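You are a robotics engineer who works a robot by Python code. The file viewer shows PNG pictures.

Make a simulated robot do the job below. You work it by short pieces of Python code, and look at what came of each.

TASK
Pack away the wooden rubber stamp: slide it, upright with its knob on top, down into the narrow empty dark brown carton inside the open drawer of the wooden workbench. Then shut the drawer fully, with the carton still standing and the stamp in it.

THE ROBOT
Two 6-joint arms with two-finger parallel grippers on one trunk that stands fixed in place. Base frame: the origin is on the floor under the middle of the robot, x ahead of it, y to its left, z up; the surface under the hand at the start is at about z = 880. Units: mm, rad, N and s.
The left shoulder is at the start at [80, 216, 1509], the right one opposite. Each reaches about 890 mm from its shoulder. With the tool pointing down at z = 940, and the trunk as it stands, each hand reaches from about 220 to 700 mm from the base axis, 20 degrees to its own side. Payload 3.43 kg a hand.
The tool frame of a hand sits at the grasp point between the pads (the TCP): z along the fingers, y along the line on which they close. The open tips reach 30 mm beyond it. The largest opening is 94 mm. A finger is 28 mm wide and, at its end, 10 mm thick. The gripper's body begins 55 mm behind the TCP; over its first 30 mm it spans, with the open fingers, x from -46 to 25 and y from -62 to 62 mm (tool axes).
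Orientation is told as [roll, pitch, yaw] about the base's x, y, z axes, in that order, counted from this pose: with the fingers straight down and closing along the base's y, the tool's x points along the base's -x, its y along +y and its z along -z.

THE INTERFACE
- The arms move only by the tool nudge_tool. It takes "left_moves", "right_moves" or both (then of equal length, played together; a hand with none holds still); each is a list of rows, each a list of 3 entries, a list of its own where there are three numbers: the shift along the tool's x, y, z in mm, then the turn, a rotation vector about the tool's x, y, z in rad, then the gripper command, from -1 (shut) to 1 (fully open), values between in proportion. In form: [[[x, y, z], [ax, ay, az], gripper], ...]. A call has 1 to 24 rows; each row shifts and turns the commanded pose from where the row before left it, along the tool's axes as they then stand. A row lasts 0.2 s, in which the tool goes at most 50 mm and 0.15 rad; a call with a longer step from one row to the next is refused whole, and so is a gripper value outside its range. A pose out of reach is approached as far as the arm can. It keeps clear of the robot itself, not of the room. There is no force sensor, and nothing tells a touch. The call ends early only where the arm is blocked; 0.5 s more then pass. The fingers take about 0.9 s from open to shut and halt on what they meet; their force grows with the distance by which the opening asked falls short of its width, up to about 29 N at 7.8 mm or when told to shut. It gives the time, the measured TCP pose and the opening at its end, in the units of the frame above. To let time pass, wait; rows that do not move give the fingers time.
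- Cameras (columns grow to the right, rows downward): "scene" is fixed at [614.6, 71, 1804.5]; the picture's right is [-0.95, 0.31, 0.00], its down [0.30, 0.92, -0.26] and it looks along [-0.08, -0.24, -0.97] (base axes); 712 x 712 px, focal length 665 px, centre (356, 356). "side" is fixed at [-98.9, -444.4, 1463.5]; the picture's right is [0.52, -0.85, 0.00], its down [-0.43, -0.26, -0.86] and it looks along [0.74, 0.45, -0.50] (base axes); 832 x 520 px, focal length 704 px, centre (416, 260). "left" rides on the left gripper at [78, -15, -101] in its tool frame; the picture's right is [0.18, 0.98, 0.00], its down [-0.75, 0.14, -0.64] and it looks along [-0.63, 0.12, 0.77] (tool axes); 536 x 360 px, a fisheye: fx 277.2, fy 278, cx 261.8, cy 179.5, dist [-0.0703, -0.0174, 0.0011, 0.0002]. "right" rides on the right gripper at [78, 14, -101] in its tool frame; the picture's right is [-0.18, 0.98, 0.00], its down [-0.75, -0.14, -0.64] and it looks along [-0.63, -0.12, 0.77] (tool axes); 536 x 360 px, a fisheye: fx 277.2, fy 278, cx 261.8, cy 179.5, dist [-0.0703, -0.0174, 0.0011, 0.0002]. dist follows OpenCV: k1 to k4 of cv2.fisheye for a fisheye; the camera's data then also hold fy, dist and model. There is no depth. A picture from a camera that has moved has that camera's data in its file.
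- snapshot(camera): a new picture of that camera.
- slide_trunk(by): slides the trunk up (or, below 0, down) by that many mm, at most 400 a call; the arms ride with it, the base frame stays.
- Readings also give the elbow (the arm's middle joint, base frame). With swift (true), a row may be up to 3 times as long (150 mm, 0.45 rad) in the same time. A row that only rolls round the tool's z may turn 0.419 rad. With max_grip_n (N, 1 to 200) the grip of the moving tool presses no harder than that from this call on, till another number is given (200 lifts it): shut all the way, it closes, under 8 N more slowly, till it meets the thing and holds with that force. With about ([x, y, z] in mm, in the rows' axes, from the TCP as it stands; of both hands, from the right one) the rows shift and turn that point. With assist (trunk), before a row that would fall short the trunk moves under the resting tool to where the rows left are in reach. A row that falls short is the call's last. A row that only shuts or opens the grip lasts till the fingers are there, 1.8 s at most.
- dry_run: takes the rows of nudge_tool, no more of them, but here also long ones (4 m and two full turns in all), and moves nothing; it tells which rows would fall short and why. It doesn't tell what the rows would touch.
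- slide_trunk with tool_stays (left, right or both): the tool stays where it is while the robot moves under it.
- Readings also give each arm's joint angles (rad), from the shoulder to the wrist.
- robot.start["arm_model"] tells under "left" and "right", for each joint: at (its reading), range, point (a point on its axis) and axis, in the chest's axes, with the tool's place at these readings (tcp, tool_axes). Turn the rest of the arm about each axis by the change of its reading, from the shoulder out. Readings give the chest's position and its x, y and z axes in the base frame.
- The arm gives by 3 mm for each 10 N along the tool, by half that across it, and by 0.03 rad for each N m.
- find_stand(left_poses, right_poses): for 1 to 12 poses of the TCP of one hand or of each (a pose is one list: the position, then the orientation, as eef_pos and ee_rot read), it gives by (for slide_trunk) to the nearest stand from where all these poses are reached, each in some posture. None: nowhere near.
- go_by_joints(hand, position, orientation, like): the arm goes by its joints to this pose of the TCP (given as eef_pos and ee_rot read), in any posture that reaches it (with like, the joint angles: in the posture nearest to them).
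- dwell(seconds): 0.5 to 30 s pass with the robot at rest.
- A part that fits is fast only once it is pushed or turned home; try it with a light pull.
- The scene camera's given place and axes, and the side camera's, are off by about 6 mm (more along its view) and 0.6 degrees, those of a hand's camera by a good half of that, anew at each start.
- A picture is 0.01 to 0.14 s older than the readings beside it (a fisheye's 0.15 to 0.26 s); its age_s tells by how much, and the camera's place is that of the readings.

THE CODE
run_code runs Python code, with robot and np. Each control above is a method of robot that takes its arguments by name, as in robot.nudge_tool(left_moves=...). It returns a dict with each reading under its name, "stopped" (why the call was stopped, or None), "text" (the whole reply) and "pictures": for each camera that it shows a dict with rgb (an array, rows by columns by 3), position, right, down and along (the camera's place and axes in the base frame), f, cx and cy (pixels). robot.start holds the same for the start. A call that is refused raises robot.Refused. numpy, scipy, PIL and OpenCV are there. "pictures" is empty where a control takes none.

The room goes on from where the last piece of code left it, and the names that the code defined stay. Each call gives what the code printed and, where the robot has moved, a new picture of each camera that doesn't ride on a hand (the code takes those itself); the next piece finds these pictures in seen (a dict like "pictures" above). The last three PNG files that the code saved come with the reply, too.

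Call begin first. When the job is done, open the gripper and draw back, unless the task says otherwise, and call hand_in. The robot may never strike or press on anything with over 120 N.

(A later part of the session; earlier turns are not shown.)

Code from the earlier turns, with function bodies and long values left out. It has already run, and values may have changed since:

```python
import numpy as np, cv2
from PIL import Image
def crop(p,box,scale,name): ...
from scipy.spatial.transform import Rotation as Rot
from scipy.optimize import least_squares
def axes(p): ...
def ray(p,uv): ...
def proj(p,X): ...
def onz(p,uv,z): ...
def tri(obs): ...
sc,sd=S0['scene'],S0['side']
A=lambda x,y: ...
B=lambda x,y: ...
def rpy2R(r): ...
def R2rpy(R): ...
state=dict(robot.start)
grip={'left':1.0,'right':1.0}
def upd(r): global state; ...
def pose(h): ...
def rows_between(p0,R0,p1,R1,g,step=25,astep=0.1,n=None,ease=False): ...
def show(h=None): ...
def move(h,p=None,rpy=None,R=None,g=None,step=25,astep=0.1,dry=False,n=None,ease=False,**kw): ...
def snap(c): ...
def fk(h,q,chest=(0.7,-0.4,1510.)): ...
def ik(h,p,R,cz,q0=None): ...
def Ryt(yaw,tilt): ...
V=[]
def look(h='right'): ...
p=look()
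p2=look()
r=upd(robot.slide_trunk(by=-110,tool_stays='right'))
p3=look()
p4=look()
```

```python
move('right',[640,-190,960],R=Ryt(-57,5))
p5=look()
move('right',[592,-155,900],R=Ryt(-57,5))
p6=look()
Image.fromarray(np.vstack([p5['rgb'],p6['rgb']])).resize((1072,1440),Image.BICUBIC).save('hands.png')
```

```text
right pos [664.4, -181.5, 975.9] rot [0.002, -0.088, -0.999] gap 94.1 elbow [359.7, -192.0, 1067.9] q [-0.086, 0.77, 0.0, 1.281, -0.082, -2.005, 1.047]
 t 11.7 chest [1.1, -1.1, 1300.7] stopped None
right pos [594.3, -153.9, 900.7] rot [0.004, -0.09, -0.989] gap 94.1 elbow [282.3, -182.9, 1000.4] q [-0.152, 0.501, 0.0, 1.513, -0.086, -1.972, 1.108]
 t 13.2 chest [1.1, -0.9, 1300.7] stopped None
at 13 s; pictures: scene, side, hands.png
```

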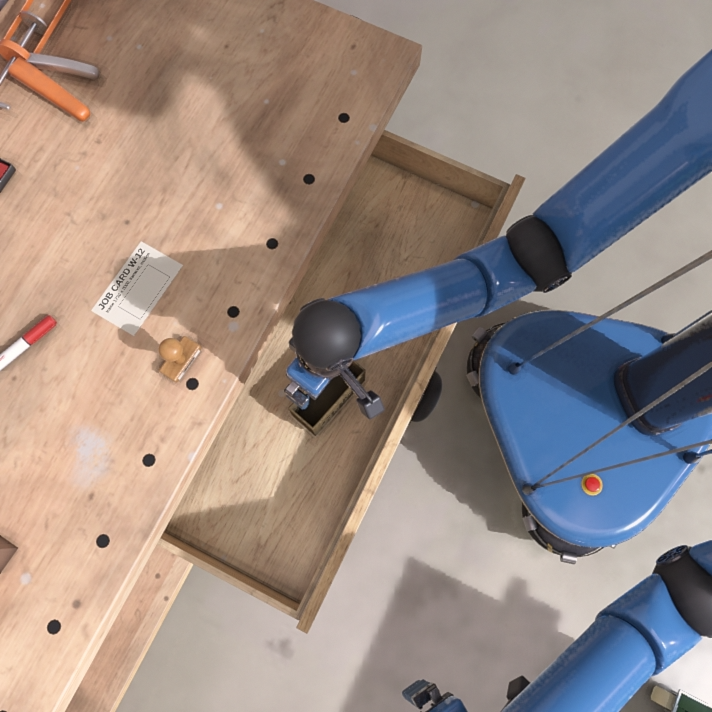

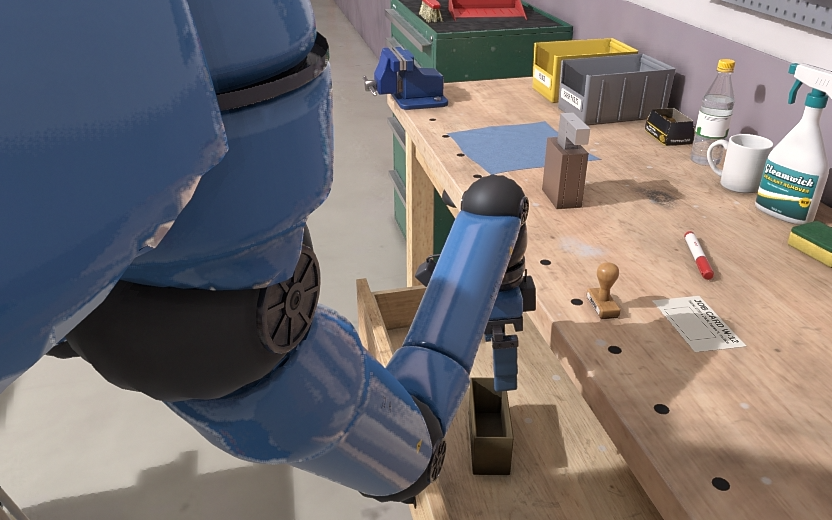

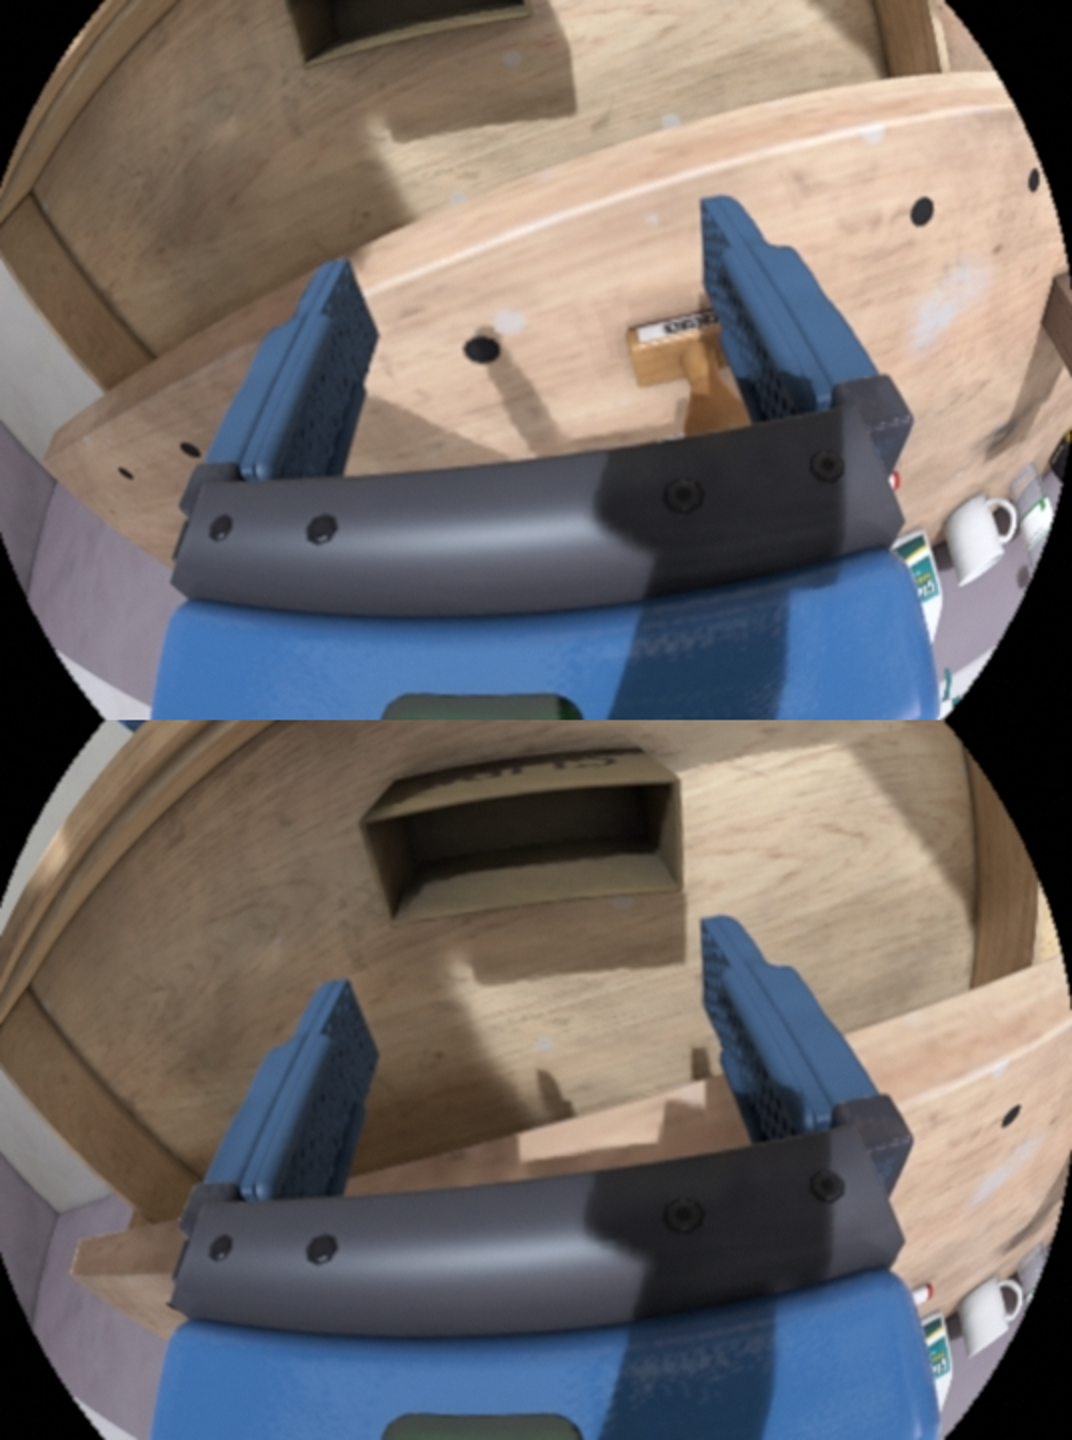

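```python
move('right',[565,-115,865],R=Ryt(-57,0))
p7=look()
move('right',[585,-145,865],R=Ryt(-20,0),astep=0.12)
p8=look()
Image.fromarray(np.vstack([p7['rgb'],p8['rgb']])).resize((1072,1440),Image.BICUBIC).save('hands.png')
```

```text
right pos [564.0, -114.2, 866.3] rot [0.0, 0.001, -0.998] gap 94.1 elbow [264.6, -176.2, 989.3] q [-0.208, 0.433, 0.0, 1.515, 0.002, -1.948, 1.204]
 t 14.1 chest [1.2, -0.8, 1300.7] stopped None
right pos [584.5, -145.5, 862.7] rot [0.001, 0.006, -0.347] gap 94.1 elbow [277.8, -188.3, 997.9] q [-0.136, 0.478, 0.0, 1.435, 0.005, -1.92, 0.485]
 t 15.7 chest [1.3, -0.9, 1300.7] stopped None
at 16 s; pictures: scene, side, hands.png
```

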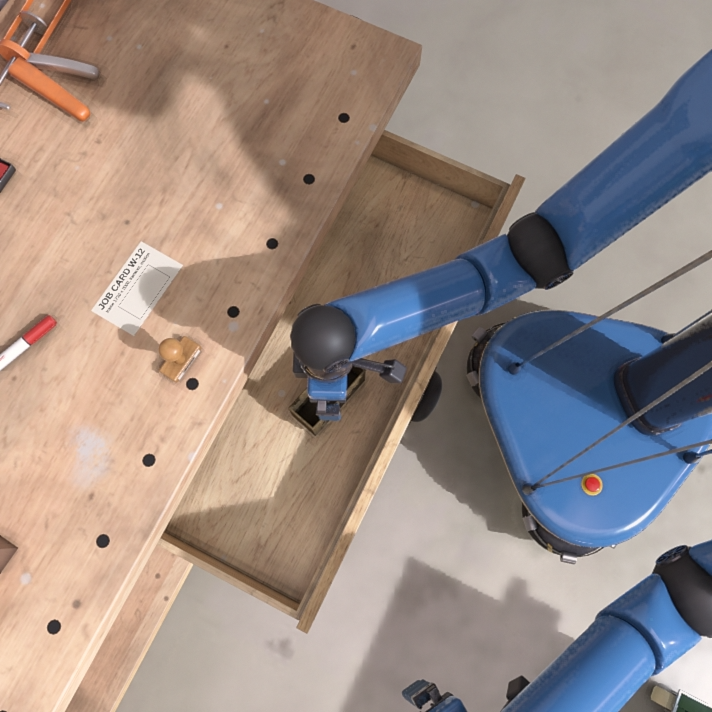

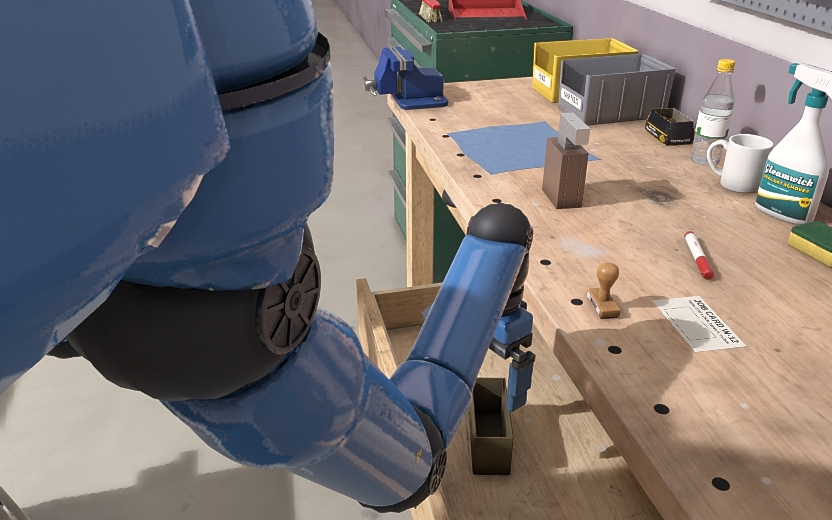

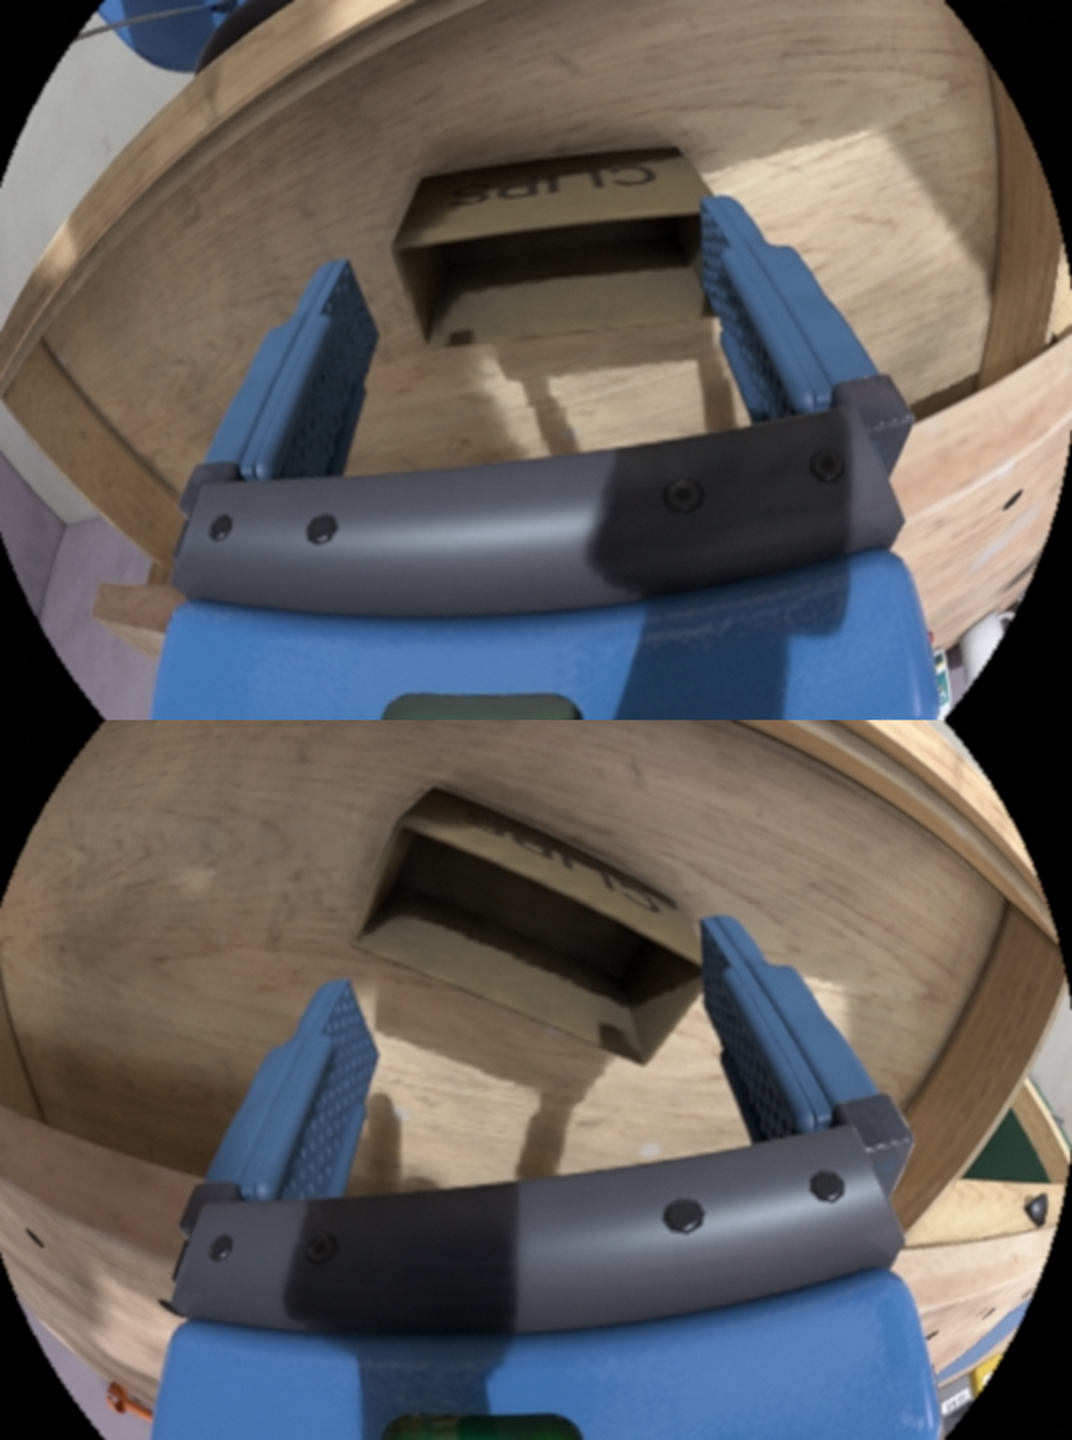

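```python
def cen(p,uv,r=7):
    g=p['rgb'].astype(float).mean(2); u,v=int(uv[0]),int(uv[1])
    y0,x0=max(v-r,0),max(u-r,0)
    w=g[y0:v+r+1,x0:u+r+1]; hi=np.percentile(w,75); lo=w.min()
    m=np.clip((hi*0.8-w)/(hi*0.8-lo),0,1); m[m<0.25]=0
    yy,xx=np.mgrid[:w.shape[0],:w.shape[1]]
    return ((m*xx).sum()/m.sum()+x0+.5,(m*yy).sum()/m.sum()+y0+.5)
sc2,sd2=seen['scene'],seen['side']
OBS=[] # (cam key, point, uv, sigma)
CAM={'sc':sc2,'sd':sd2}
for i,v in enumerate(V): CAM[i]=v
for n,uv in {'H-2':(54,627),'H-1':(103,541),'H0':(149,460),'H1':(192,384),'H2':(233.5,312),'H3':(272,244),'H4':(309,179),'H5':(344,118)}.items(): OBS.append(('sc',n,cen(sc2,uv,9),.4))
for n,uv in {'H-1':(519,229),'H0':(545,262),'H1':(577,302),'H2':(614,350),'H3':(662,409),'H4':(720,484)}.items(): OBS.append(('sd',n,cen(sd if n=='H-1' else sd2,uv,10),.4))
OBS.append(('sd','H-2',cen(sd,(497,201),7),.4))
hv={0:{'H2':(460,62),'H3':(322,127),'H4':(221,188),'H5':(152,240),'H1':(623,10)},
1:{'H1':(671,80),'H2':(444,156),'H3':(272,239),'H4':(168,303),'H5':(107,347),'H0':(869,46)},
2:{'H1':(594,86),'H2':(359,180),'H3':(208,264),'H4':(124,324),'H5':(76,363),'H0':(831,36)},
3:{'H1':(598,210),'H2':(388,291),'H4':(156,400),'H5':(104,430),'H0':(815,147),'H-1':(962,117)},
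4:{'H2':(482,349),'H3':(190,450),'H0':(922,211),'H4':(125,473)},
5:{'H0':(1011,395)},6:{'H0':(1013,499)}}
for i,d in hv.items():
    for n,uv in d.items(): OBS.append((i,n,cen(V[i],(uv[0]/2,uv[1]/2),11 if n in('H1','H2') and i>0 else 8),.5))
man={3:{'nR':(250,56)},4:{'nR':(308,64),'fR':(530,14)},
5:{'nL':(361,102),'fL':(680,61),'nR':(391,200),'fR':(683,170),'bnL':(395,60),'bfL':(640,28),'spot':(622,182)},
6:{'nL':(392,248),'nR':(427,345),'bnL':(421,179),'bfL':(678,148)},
7:{'nL':(401,101),'nR':(354,223),'fR':(644,346),'bnL':(435,67),'spot':(650,430)}}
man[4]['spot']=(512,59); man[3]['spot']=(436,40)
for i,d in man.items():
    for n,uv in d.items(): OBS.append((i,n,(uv[0]/2,uv[1]/2),1.))
A=lambda x,y:(140+x/4,300+y/4); B=lambda x,y:(370+x/4,240+y/4)
for n,(a,b) in {'fL':((692,514),(401,551)),'fR':((596,435),(541,552)),'nR':((808,200),(574,792)),'nL':((899,283),(419,790)),'spot':((566,374),(632,721))}.items():
    OBS.append(('sc',n,A(*a),.7)); OBS.append(('sd',n,B(*b),.7))
OBS.append(('sd','bnL',B(413,938),.7)); OBS.append(('sc','bfL',A(702,545),1.))
for i,uv in {0:(621,87),1:(672,213),2:(584,236),3:(588,354)}.items(): OBS.append((i,'knob',(uv[0]/2,uv[1]/2),1.))
OBS.append(('sc','knob',A(123,200),.7)); OBS.append(('sd','knob',B(951,130),1.))
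names=sorted({o[1] for o in OBS})
def adj(p,d,loc=True):
    M=axes(p); q=dict(p)
    q['position']=np.array(p['position'])+M.T@d[:3]
    M2=(M.T@Rot.from_rotvec(d[3:]).as_matrix()).T
    q['right'],q['down'],q['along']=M2
    return q
def BA():
    global names,PT,D
    names=sorted({o[1] for o in OBS})
    X0=np.array([tri([(CAM[c],uv) for c,n,uv,s in OBS if n==k])[0] for k in names])
    hs=[k for k in CAM if isinstance(k,int)]
    def cams(x):
        C={'sc':adj(CAM['sc'],x[0:6]),'sd':adj(CAM['sd'],x[6:12])}
        for j,k in enumerate(hs): C[k]=adj(CAM[k],x[12:18]+x[18+6*j:24+6*j])
        return C
    n0=18+6*len(hs)
    sg=np.r_[[4,4,6,.007,.007,.007]*2,[2,2,3,.004,.004,.004],[.5,.5,.5,.002,.002,.002]*len(hs)]
    def f(x):
        C=cams(x); X=dict(zip(names,x[n0:].reshape(-1,3)))
        return np.r_[np.concatenate([(proj(C[c],X[n])-uv)/s for c,n,uv,s in OBS]),x[:n0]/sg]
    s=least_squares(f,np.r_[np.zeros(n0),X0.ravel()],x_scale=np.r_[sg,np.ones(X0.size)],loss='soft_l1',f_scale=2,max_nfev=25)
    D=s.x; PT=dict(zip(names,s.x[n0:].reshape(-1,3)))
    res=s.fun[:2*len(OBS)].reshape(-1,2); print('rms',np.sqrt((res**2).mean()))
    for o,r_ in zip(OBS,res):
        if np.abs(r_).max()>2.2: print(o[:2],r_)
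    for nm,d in (('sc',D[:6]),('sd',D[6:12]),('hand',D[12:18])): print(nm,d[:3],d[3:]*1000)
    for k in names: print(k,PT[k])
    return cams(s.x)
C=BA()
fixh=lambda p:adj(p,D[12:18]); fixsc=lambda p:adj(p,D[:6]); fixsd=lambda p:adj(p,D[6:12])
P,R=V[2]['tcp']
for t in ([14,-47,30],[-14,-47,30],[14,47,30],[-14,47,30]): print(t,2*proj(V[2],P+R@t),2*proj(fixh(V[2]),P+R@t))
```

```text
rms 11.102583201042709
(4, 'H2') [-2.1  4.2]
(4, 'H3') [101.9 -31.7]
(4, 'H4') [ 54.8 -16. ]
(4, 'nR') [-3.9  0.3]
(7, 'nL') [ 2.3 -0.5]
(7, 'fR') [-2.1  2.3]
(7, 'spot') [-48.1 -58. ]
sc [-0.9  0.8 -8.8] [-9.  -6.9 -1.2]
sd [ 2.2 -3.8 -6.4] [ 3.9 -3.1 -5.1]
hand [ 6.8  5.4 -1.4] [ 7.8  3.5 -0.2]
H-1 [951.6 -16.2 886. ]
H-2 [1036.    69.7  886.7]
H0 [ 867.3 -102.5  884.7]
H1 [ 782.8 -188.8  884. ]
H2 [ 698.3 -274.6  883.1]
H3 [ 613.  -360.6  883.4]
H4 [ 528.6 -446.7  882.5]
H5 [ 444.2 -533.3  881.3]
bfL [641.3 -86.4 720.6]
bnL [ 533.6 -150.3  723.8]
fL [640.3 -87.5 794.4]
fR [ 666.6 -129.4  792.5]
knob [ 787.6 -226.3  945.1]
nL [ 534.  -150.9  793.4]
nR [ 560.2 -192.8  791.6]
spot [ 674.2 -170.6  726. ]
[14, -47, 30] [348.1 259.1] [326.9 246.9]
[-14, -47, 30] [379.2 337. ] [358.  324.2]
[14, 47, 30] [688.6 202.4] [659.7 187.5]
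[-14, 47, 30] [691.2 289.9] [665.3 275.8]
at 16 s; pictures: none, as the robot has not moved
```

```python
O2=[]
for c,n,uv,s in OBS:
    if c==4 and n=='H4': n='H5'
    elif c==4 and n=='H3': n='H4'
    if c==7 and n=='spot': continue
    O2.append((c,n,uv,s))
OBS=O2
def BA(tips=True):
    global names,PT,D
    names=sorted({o[1] for o in OBS})
    X0=np.array([tri([(CAM[c],uv) for c,n,uv,s in OBS if n==k])[0] for k in names])
    hs=[k for k in CAM if isinstance(k,int)]
    def cams(x):
        C={'sc':adj(CAM['sc'],x[0:6]),'sd':adj(CAM['sd'],x[6:12])}
        for j,k in enumerate(hs): C[k]=adj(CAM[k],x[12:18]+x[18+6*j:24+6*j])
        return C
    n0=18+6*len(hs)
    sg=np.r_[[4,4,6,.007,.007,.007]*2,[2,2,3,.004,.004,.004],[.5,.5,.5,.002,.002,.002]*len(hs)]
    P,R=V[2]['tcp']
    T=[([14,-47,30],(347,261)),([-14,-47,30],(378,335)),([14,47,30],(700,200)),([-14,47,30],(703,283))]
    def f(x):
        C=cams(x); X=dict(zip(names,x[n0:].reshape(-1,3)))
        hz=np.array([X[k][2] for k in names if k[0]=='H']); cz=np.array([X[k][2] for k in('fL','fR','nL','nR')])
        ex=[(hz-hz.mean())/.3,(cz-cz.mean())/.3]
        if tips:
            c=adj(V[2],x[12:18]); ex+=[(proj(c,P+R@t)-np.array(uv)/2)/2 for t,uv in T]
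        return np.r_[np.concatenate([(proj(C[c],X[n])-uv)/s for c,n,uv,s in OBS]),x[:n0]/sg,np.concatenate(ex)]
    s=least_squares(f,np.r_[np.zeros(n0),X0.ravel()],x_scale=np.r_[sg,np.ones(X0.size)],loss='soft_l1',f_scale=2,max_nfev=25)
    D=s.x; PT=dict(zip(names,s.x[n0:].reshape(-1,3)))
    res=s.fun[:2*len(OBS)].reshape(-1,2); print('rms',np.sqrt((res**2).mean()))
    for o,r_ in zip(OBS,res):
        if np.abs(r_).max()>2.2: print(o[:2],r_)
    for nm,d in (('sc',D[:6]),('sd',D[6:12]),('hand',D[12:18])): print(nm,d[:3],d[3:]*1000)
    for k in names: print(k,PT[k])
    for t,uv in T: print(uv,2*proj(adj(V[2],D[12:18]),P+R@t))
    return cams(s.x)
C=BA(False); C=BA(True)
crop(V[2],(130,40,400,190),4,'a.png')
```

```text
rms 0.7903829842575866
(0, 'H1') [-0.2 -2.7]
(7, 'fR') [-3.4  1.1]
sc [ -1.    1.8 -11.6] [-8.4 -5.5 -1.7]
sd [ 1.  -5.3 -8.8] [-0.4 -2.7 -4.8]
hand [ 8.   1.9 -2. ] [ 0.2 -1.6 -2.6]
H-1 [953.5 -15.3 880.3]
H-2 [1038.8   71.2  880.3]
H0 [ 868.2 -102.2  880.3]
H1 [ 783.1 -188.9  880.2]
H2 [ 697.5 -275.3  880.2]
H3 [ 612.3 -361.5  880.2]
H4 [ 527.4 -447.9  880.2]
H5 [ 442.6 -534.3  880.2]
bfL [640.4 -86.1 716.9]
bnL [ 532.1 -150.5  719.9]
fL [639.9 -87.  789.5]
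fR [ 665.6 -129.4  789.4]
knob [ 788.  -226.5  941.7]
nL [ 532.7 -150.9  789.5]
nR [ 558.7 -192.7  789.4]
spot [ 672.  -171.9  720.8]
(347, 261) [326.3 254.7]
(378, 335) [357.8 330.9]
(700, 200) [659.  196.2]
(703, 283) [664.4 283.8]
rms 0.8013511027899489
(0, 'H1') [-0.3 -2.8]
(7, 'nR') [-0.1 -2.7]
(7, 'fR') [-2.2  1.1]
sc [ 0.  -0.3 -4.4] [-5.4 -2.4 -0.5]
sd [  1.1  -0.4 -11.7] [-1.9 -1.8 -3.6]
hand [0.4 0.5 1.6] [ 0.1 -2.7 -2.1]
H-1 [946.4 -20.8 877.3]
H-2 [1031.2   65.2  877.3]
H0 [ 861.4 -107.2  877.3]
H1 [ 776.5 -193.5  877.2]
H2 [ 691.1 -279.7  877.2]
H3 [ 606.1 -365.6  877.2]
H4 [ 521.3 -451.8  877.2]
H5 [ 436.4 -538.1  877.2]
bfL [634.1 -91.  714.6]
bnL [ 526.4 -155.3  717.5]
fL [633.7 -91.9 786.8]
fR [ 659.2 -134.2  786.8]
knob [ 781.5 -231.1  938.4]
nL [ 526.9 -155.6  786.8]
nR [ 552.8 -197.1  786.7]
spot [ 665.6 -176.6  718.2]
(347, 261) [346.9 256.2]
(378, 335) [378.3 335. ]
(700, 200) [690.6 199.4]
(703, 283) [693.2 288. ]
at 16 s; pictures: a.png
```

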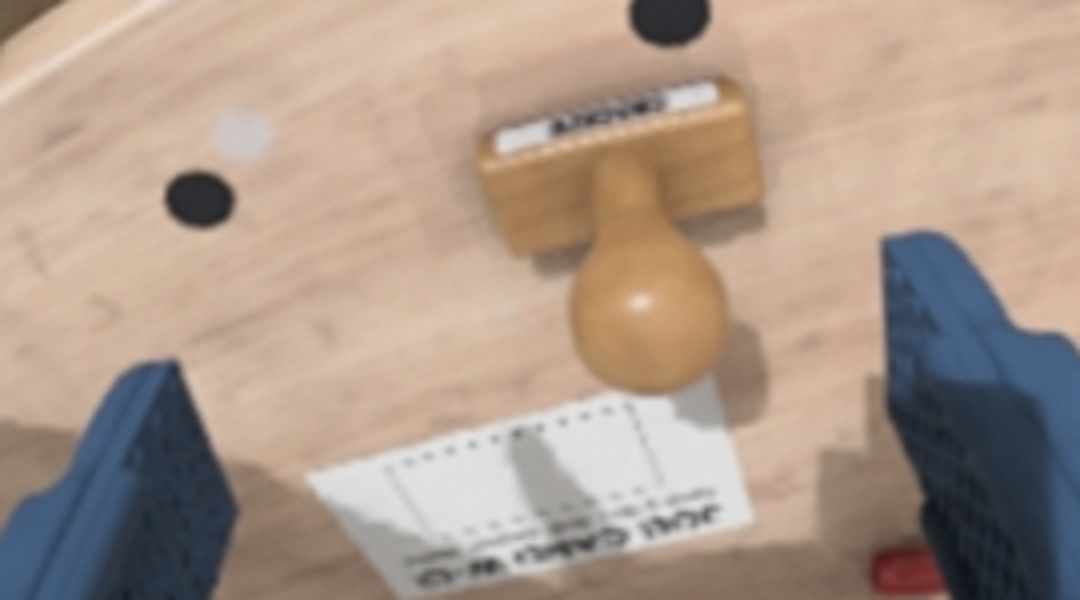

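```python
cr=lambda x,y:(130+x/4,40+y/4)
for z in (893,897):
    Q=np.array([onz(C[2],cr(*uv),z) for uv in [(478,160),(748,92),(763,203),(515,258)]])
    print(z,Q,Q.mean(0),np.linalg.norm(Q[1]-Q[0]),np.linalg.norm(Q[2]-Q[1]),np.degrees(np.arctan2(*(Q[1]-Q[0])[1::-1])),np.degrees(np.arctan2(*(Q[2]-Q[3])[1::-1])))
a=ray(C[2],cr(570,312))[1]; b=ray(C[2],cr(729,312))[1]
print('knob dia',2*np.sin(np.arccos(a@b)/2)*np.linalg.norm(PT['knob']-C[2]['position']))
print('side top',[ (z,proj(C['sd'],[781.5,-231.1,z])*4-np.array([370,240])*4) for z in (877,895,938,950,955)])
Q=np.array([onz(C['sc'],A(*uv),895) for uv in [(78,278),(140,318),(240,186),(185,143)]]); print(Q,Q.mean(0),np.degrees(np.arctan2(*(Q[1]+Q[0]-Q[2]-Q[3])[1::-1])))
K=PT['knob'].copy()
for tilt in (15,18,20):
  for cz in (1150,1190,1230):
    for dz in (0,60):
        R=Ryt(-56,tilt); q,e,el=ik('right',K-R[:,2]*(15+dz),R,cz); print(tilt,cz,dz,np.degrees(q),round(e,1),el)
```

```text
893 [[ 749.1 -237.2  893. ]
 [ 795.4 -197.8  893. ]
 [ 813.8 -223.2  893. ]
 [ 767.4 -260.6  893. ]] [ 781.4 -229.7  893. ] 60.729803059145205 31.35216471690353 40.36448244883084 38.871381448194505
897 [[ 748.2 -234.7  897. ]
 [ 793.5 -196.1  897. ]
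 [ 811.6 -221.   897. ]
 [ 766.1 -257.7  897. ]] [ 779.8 -227.4  897. ] 59.53523969289268 30.735463434551974 40.36448244883078 38.87138144819456
knob dia 30.773832397899966
side top [(877, array([928.9, 271.7])), (895, array([935.5, 231.4])), (938, array([951.8, 132.2])), (950, array([956.4, 103.8])), (955, array([958.4,  91.9]))]
[[ 812.1 -223.2  895. ]
 [ 794.9 -202.2  895. ]
 [ 749.1 -237.8  895. ]
 [ 763.7 -259.5  895. ]] [ 780.  -230.7  895. ] 37.35517028591844
15 1150 0 [  -2.7   73.4    0.    35.6  -13.  -100.9   55.4] 0.0 [ 437.8 -198.9 1082.2]
15 1150 60 [  -3.9   76.5    0.    39.8  -13.6 -108.1   54.7] 0.0 [ 440.5 -191.5 1101.6]
15 1190 0 [ -2.7  70.4   0.   34.7 -12.9 -97.   56.3] 0.0 [ 433.8 -199.  1103.8]
15 1190 60 [  -3.9   72.3    0.    41.4  -13.4 -105.6   55.4] 0.0 [ 436.  -191.8 1115.2]
15 1230 0 [ -2.7  68.6   0.   31.3 -12.8 -92.   57.4] 0.0 [ 430.8 -199.2 1132.5]
15 1230 60 [  -3.9   68.8    0.    41.3  -13.2 -102.2   56.2] 0.0 [ 430.8 -192.1 1134. ]
18 1150 0 [  -3.6   71.1    0.    40.   -15.8 -101.3   55.1] 0.0 [ 434.5 -194.  1067.8]
18 1150 60 [  -5.    73.9    0.    44.5  -16.6 -108.8   54.3] 0.0 [ 437.5 -185.  1085.7]
18 1190 0 [ -3.6  68.1   0.   39.  -15.6 -97.5  56.2] 0.0 [ 429.7 -194.3 1089.5]
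18 1190 60 [  -5.    69.9    0.    45.8  -16.3 -106.1   55.1] 0.0 [ 432.  -185.5 1100.4]
18 1230 0 [ -3.6  66.    0.   36.1 -15.5 -92.7  57.5] 0.0 [ 425.9 -194.5 1116.9]
18 1230 60 [  -5.    66.5    0.    45.6  -16.1 -102.6   56.1] 0.0 [ 426.1 -186.  1119.6]
20 1150 0 [  -4.1   69.7    0.    42.4  -17.6 -101.4   55. ] 0.0 [ 432.2 -190.8 1059.4]
20 1150 60 [  -5.7   72.4    0.    47.3  -18.6 -109.    53.9] 0.0 [ 435.2 -180.8 1076.2]
20 1190 0 [ -4.1  66.7   0.   41.4 -17.4 -97.5  56.2] 0.0 [ 427.  -191.1 1081.1]
20 1190 60 [  -5.7   68.4    0.    48.3  -18.3 -106.2   54.9] 0.0 [ 429.2 -181.4 1091.5]
20 1230 0 [ -4.1  64.6   0.   38.7 -17.3 -92.9  57.7] 0.0 [ 422.7 -191.4 1108.2]
20 1230 60 [  -5.7   65.     0.    48.   -18.  -102.7   56.1] 0.0 [ 422.8 -182.  1110.9]
at 16 s; pictures: none, as the robot has not moved
```

```python
Rg=Ryt(-51,15)
move('right',[590,-145,900],R=Ryt(-35,5))
move('right',[660,-160,965],R=Rg)
r=move('right',[745,-195,1020],R=Rg)
r=upd(robot.slide_trunk(by=-90,tool_stays='right')); show()
r=move('right',K-Rg[:,2]*66,R=Rg,step=15); print(r['text'][:300])
p9=look()
Image.fromarray(p9['rgb']).resize((1072,720),Image.BICUBIC).save('hands.png')
print(2*proj(fixh(p9),K))
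```

```text
right pos [592.1, -144.6, 902.1] rot [0.0, -0.086, -0.611] gap 94.1 elbow [280.5, -181.7, 1000.9] q [-0.164, 0.485, 0.0, 1.545, -0.066, -1.967, 0.747]
 t 16.7 chest [1.2, -0.6, 1300.7] stopped None
right pos [657.8, -158.4, 965.8] rot [0.002, -0.261, -0.895] gap 94.1 elbow [333.9, -171.0, 1039.3] q [-0.178, 0.677, 0.0, 1.4, -0.243, -1.936, 0.969]
 t 17.9 chest [1.6, -0.5, 1300.7] stopped None
right pos [746.4, -196.1, 1020.8] rot [0.005, -0.262, -0.892] gap 94.1 elbow [401.9, -184.9, 1137.4] q [-0.094, 1.004, 0.0, 0.937, -0.218, -1.784, 0.922]
 t 19.5 chest [1.1, -0.9, 1300.7] stopped None
left pos [599.3, 329.6, 807.9] rot [-0.005, -0.176, 0.209] gap 93.9 elbow [270.4, 256.8, 903.3] q [0.218, 0.459, 0.0, 1.567, 0.007, -1.848, -0.009]
right pos [746.9, -196.5, 1019.7] rot [0.0, -0.265, -0.886] gap 94.1 elbow [422.9, -180.1, 1091.0] q [-0.096, 1.127, 0.0, 0.976, -0.236, -1.944, 0.878]
 t 21.5 chest [0.4, -0.7, 1211.2] stopped None
right pos [770.1, -217.8, 1002.4] rot [0.0, -0.265, -0.887] gap 94.1 elbow [430.8, -196.9, 1113.4] q [-0.059, 1.194, 0.0, 0.773, -0.22, -1.805, 0.876]
 t 22.6 chest [0.6, -0.7, 1211.2] stopped None
time: 22.6
left_eef_pos: [599.4, 329.6, 807.6]
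left_ee_rot: [-0.005, -0.176, 0.209]
left_finger_gap: 93.9
left_joint angles: [0.22, 0.459, 0.0, 1.567, 0.007, -1.848, -0.009]
left_elbow: [270.4, 256.8, 903.3]
right_eef_pos: [770.1, -217.8, 1002.4]
right_ee_rot: [0.0, -0.265, -0.887]
right_finger_gap:
[523.6 217.7]
at 23 s; pictures: scene, side, hands.png
```

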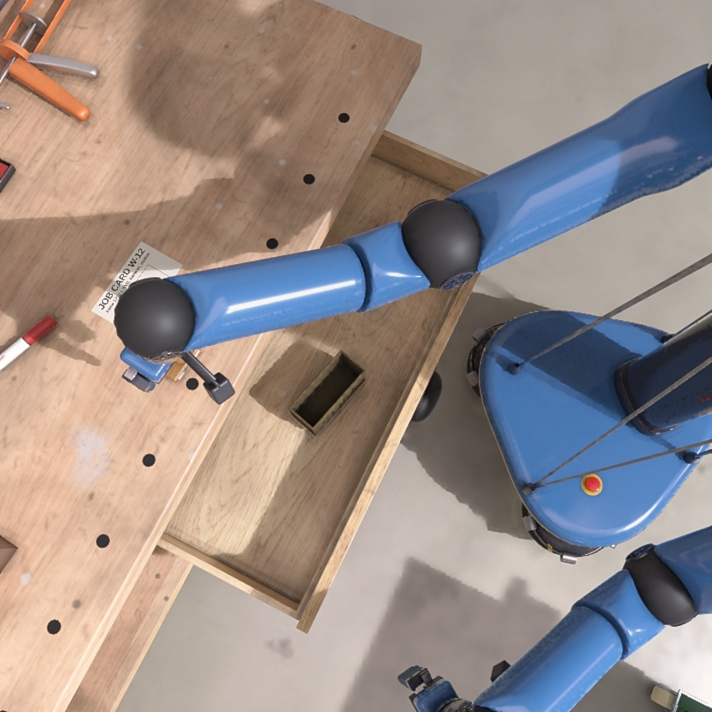

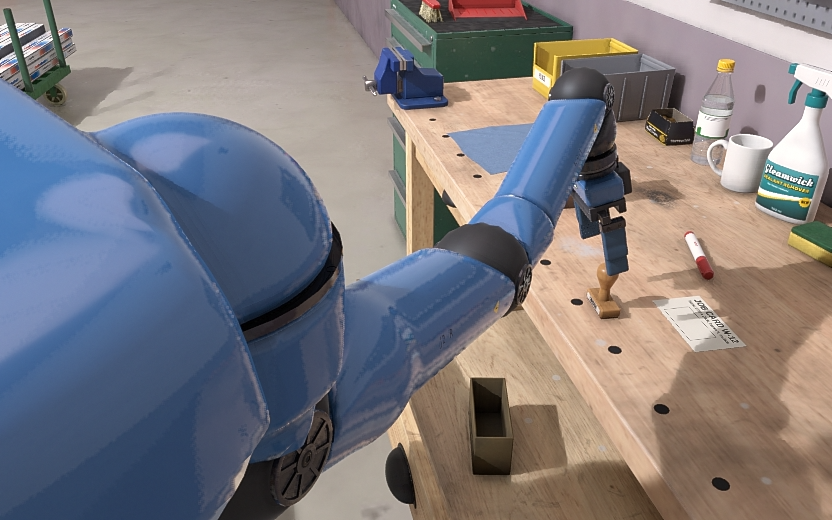

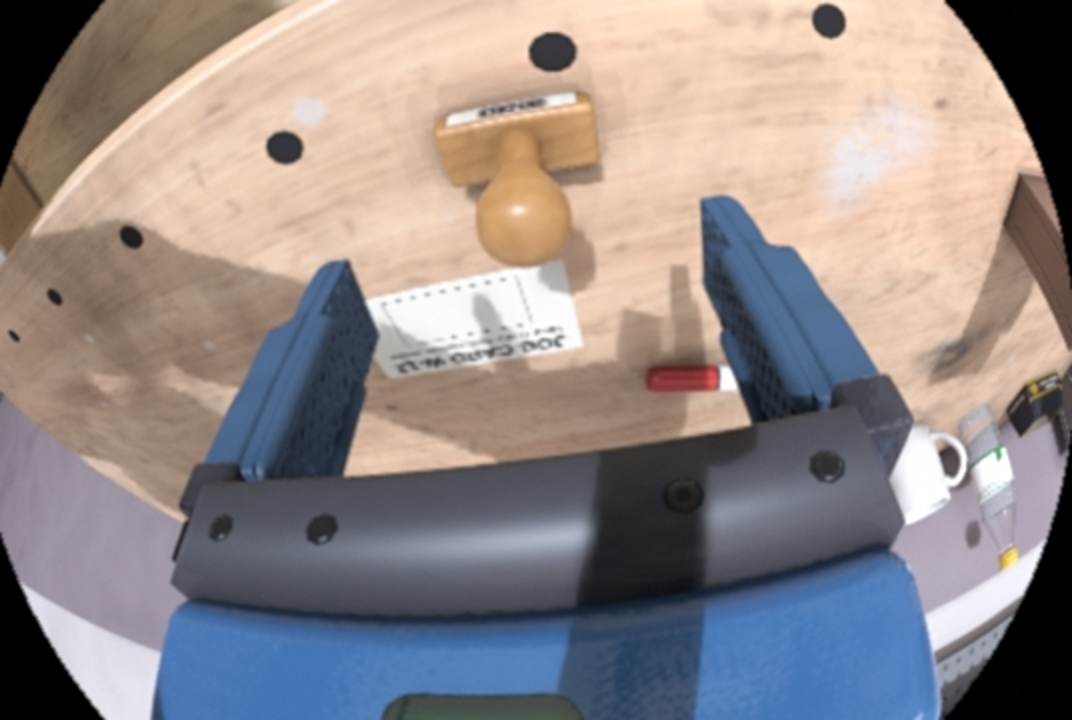

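```python
move('right',K-Rg[:,2]*56,R=Rg,g=0.15,n=4)
r=move('right',K-Rg[:,2]*16,R=Rg,step=8)
p10=look()
Image.fromarray(p10['rgb']).resize((1072,720),Image.BICUBIC).save('hands.png')
print(2*proj(fixh(p10),K))
P,R=pose('right'); print('knob in tool',R.T@(K-P))
crop(snap('side'),(540,200,680,340),6,'b.png')
```

```text
right pos [772.7, -218.7, 992.2] rot [-0.001, -0.262, -0.893] gap 54.1 elbow [432.7, -195.5, 1110.7] q [-0.058, 1.19, 0.0, 0.749, -0.22, -1.778, 0.89]
 t 23.7 chest [0.6, -0.6, 1211.2] stopped None
right pos [779.1, -228.2, 955.3] rot [-0.001, -0.262, -0.893] gap 54.1 elbow [429.0, -200.4, 1107.7] q [-0.044, 1.183, 0.0, 0.642, -0.213, -1.665, 0.901]
 t 25.2 chest [0.6, -0.6, 1211.2] stopped None
[527.3 301.3]
knob in tool [ 0.7  0.1 17.3]
at 25 s; pictures: scene, side, hands.png, b.png
```

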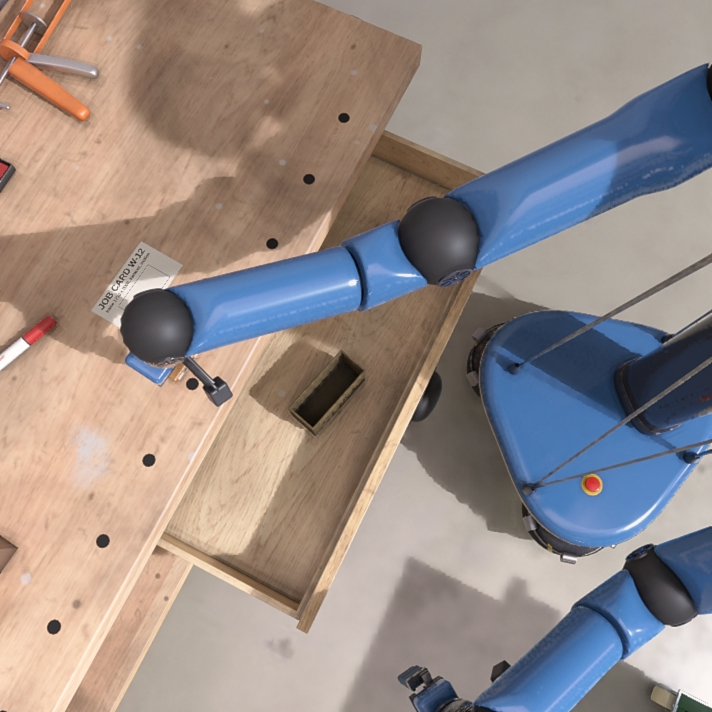

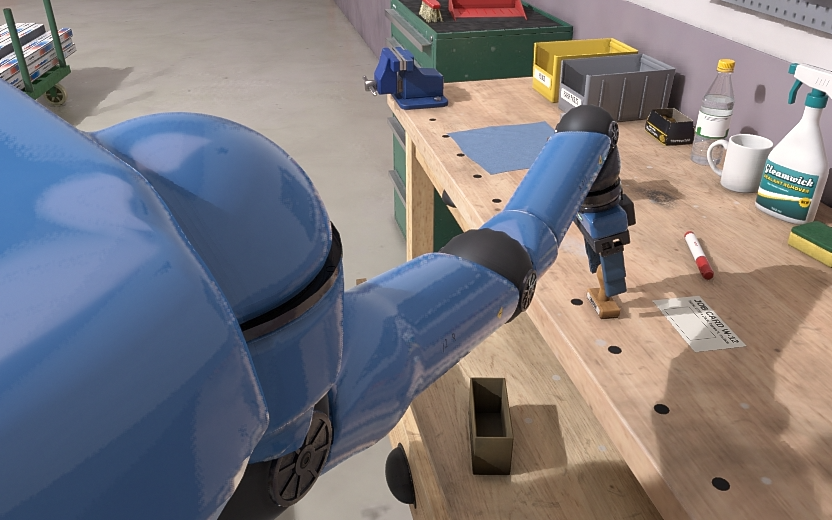

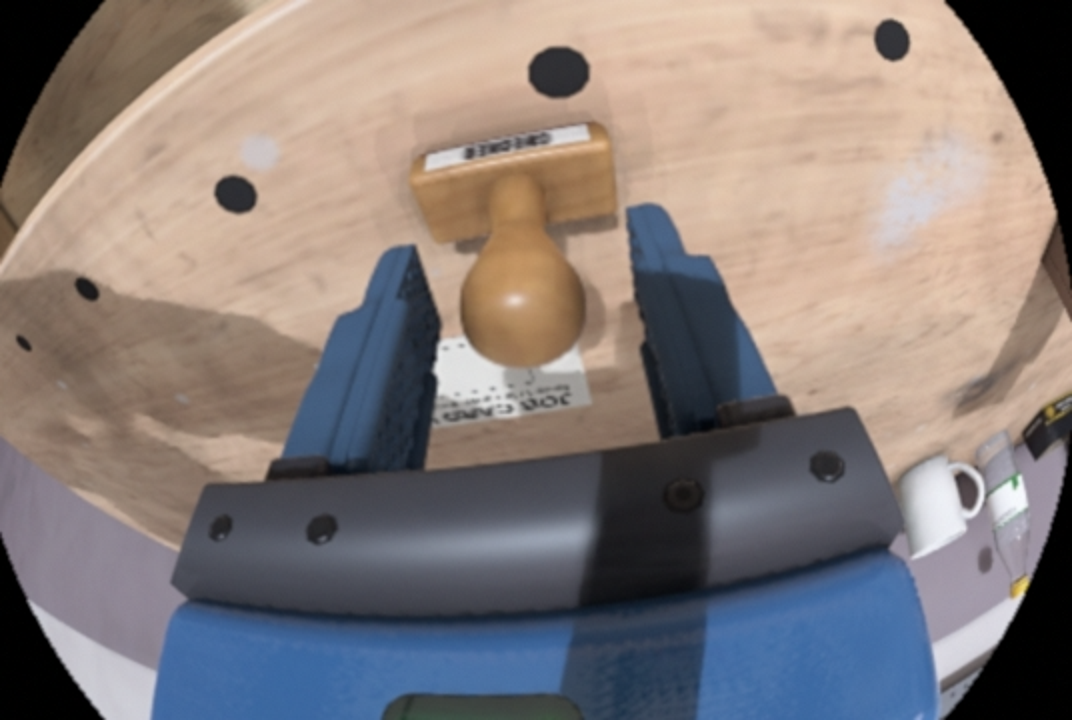

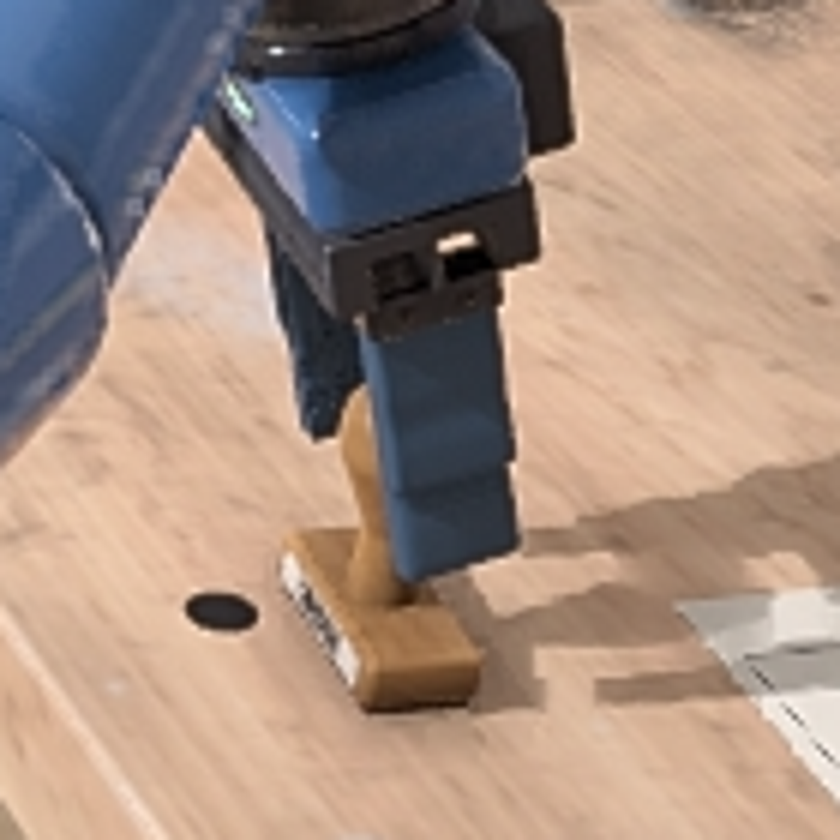

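```python
Z=[0,0,0]
r=upd(robot.nudge_tool(right_moves=[[[0,-1.2,1],Z,0.0],[Z,Z,-0.15],[Z,Z,-0.22],[Z,Z,-0.3],[Z,Z,-0.36],[Z,Z,-0.45],[Z,Z,-0.6],[Z,Z,-1],[Z,Z,-1]])); grip['right']=-1
show('right')
Pg,Rgm=pose('right')
p11=look()
move('right',Pg+[-3,0,25],R=Rg,step=8)
p12=look()
Image.fromarray(np.vstack([p11['rgb'],p12['rgb']])).resize((1072,1440),Image.BICUBIC).save('hands.png')
crop(snap('side'),(540,200,680,340),6,'b.png')
```

```text
right pos [778.8, -229.0, 954.4] rot [0.003, -0.26, -0.896] gap 30.2 elbow [429.2, -202.8, 1106.0] q [-0.04, 1.175, 0.0, 0.656, -0.208, -1.67, 0.897]
 t 28.0 chest [0.4, -0.7, 1211.2] stopped None
right pos [776.0, -229.1, 978.3] rot [0.003, -0.258, -0.885] gap 30.2 elbow [428.1, -203.4, 1107.7] q [-0.04, 1.183, 0.0, 0.717, -0.208, -1.737, 0.874]
 t 29.4 chest [0.7, -0.7, 1211.2] stopped None
at 29 s; pictures: scene, side, hands.png, b.png
```

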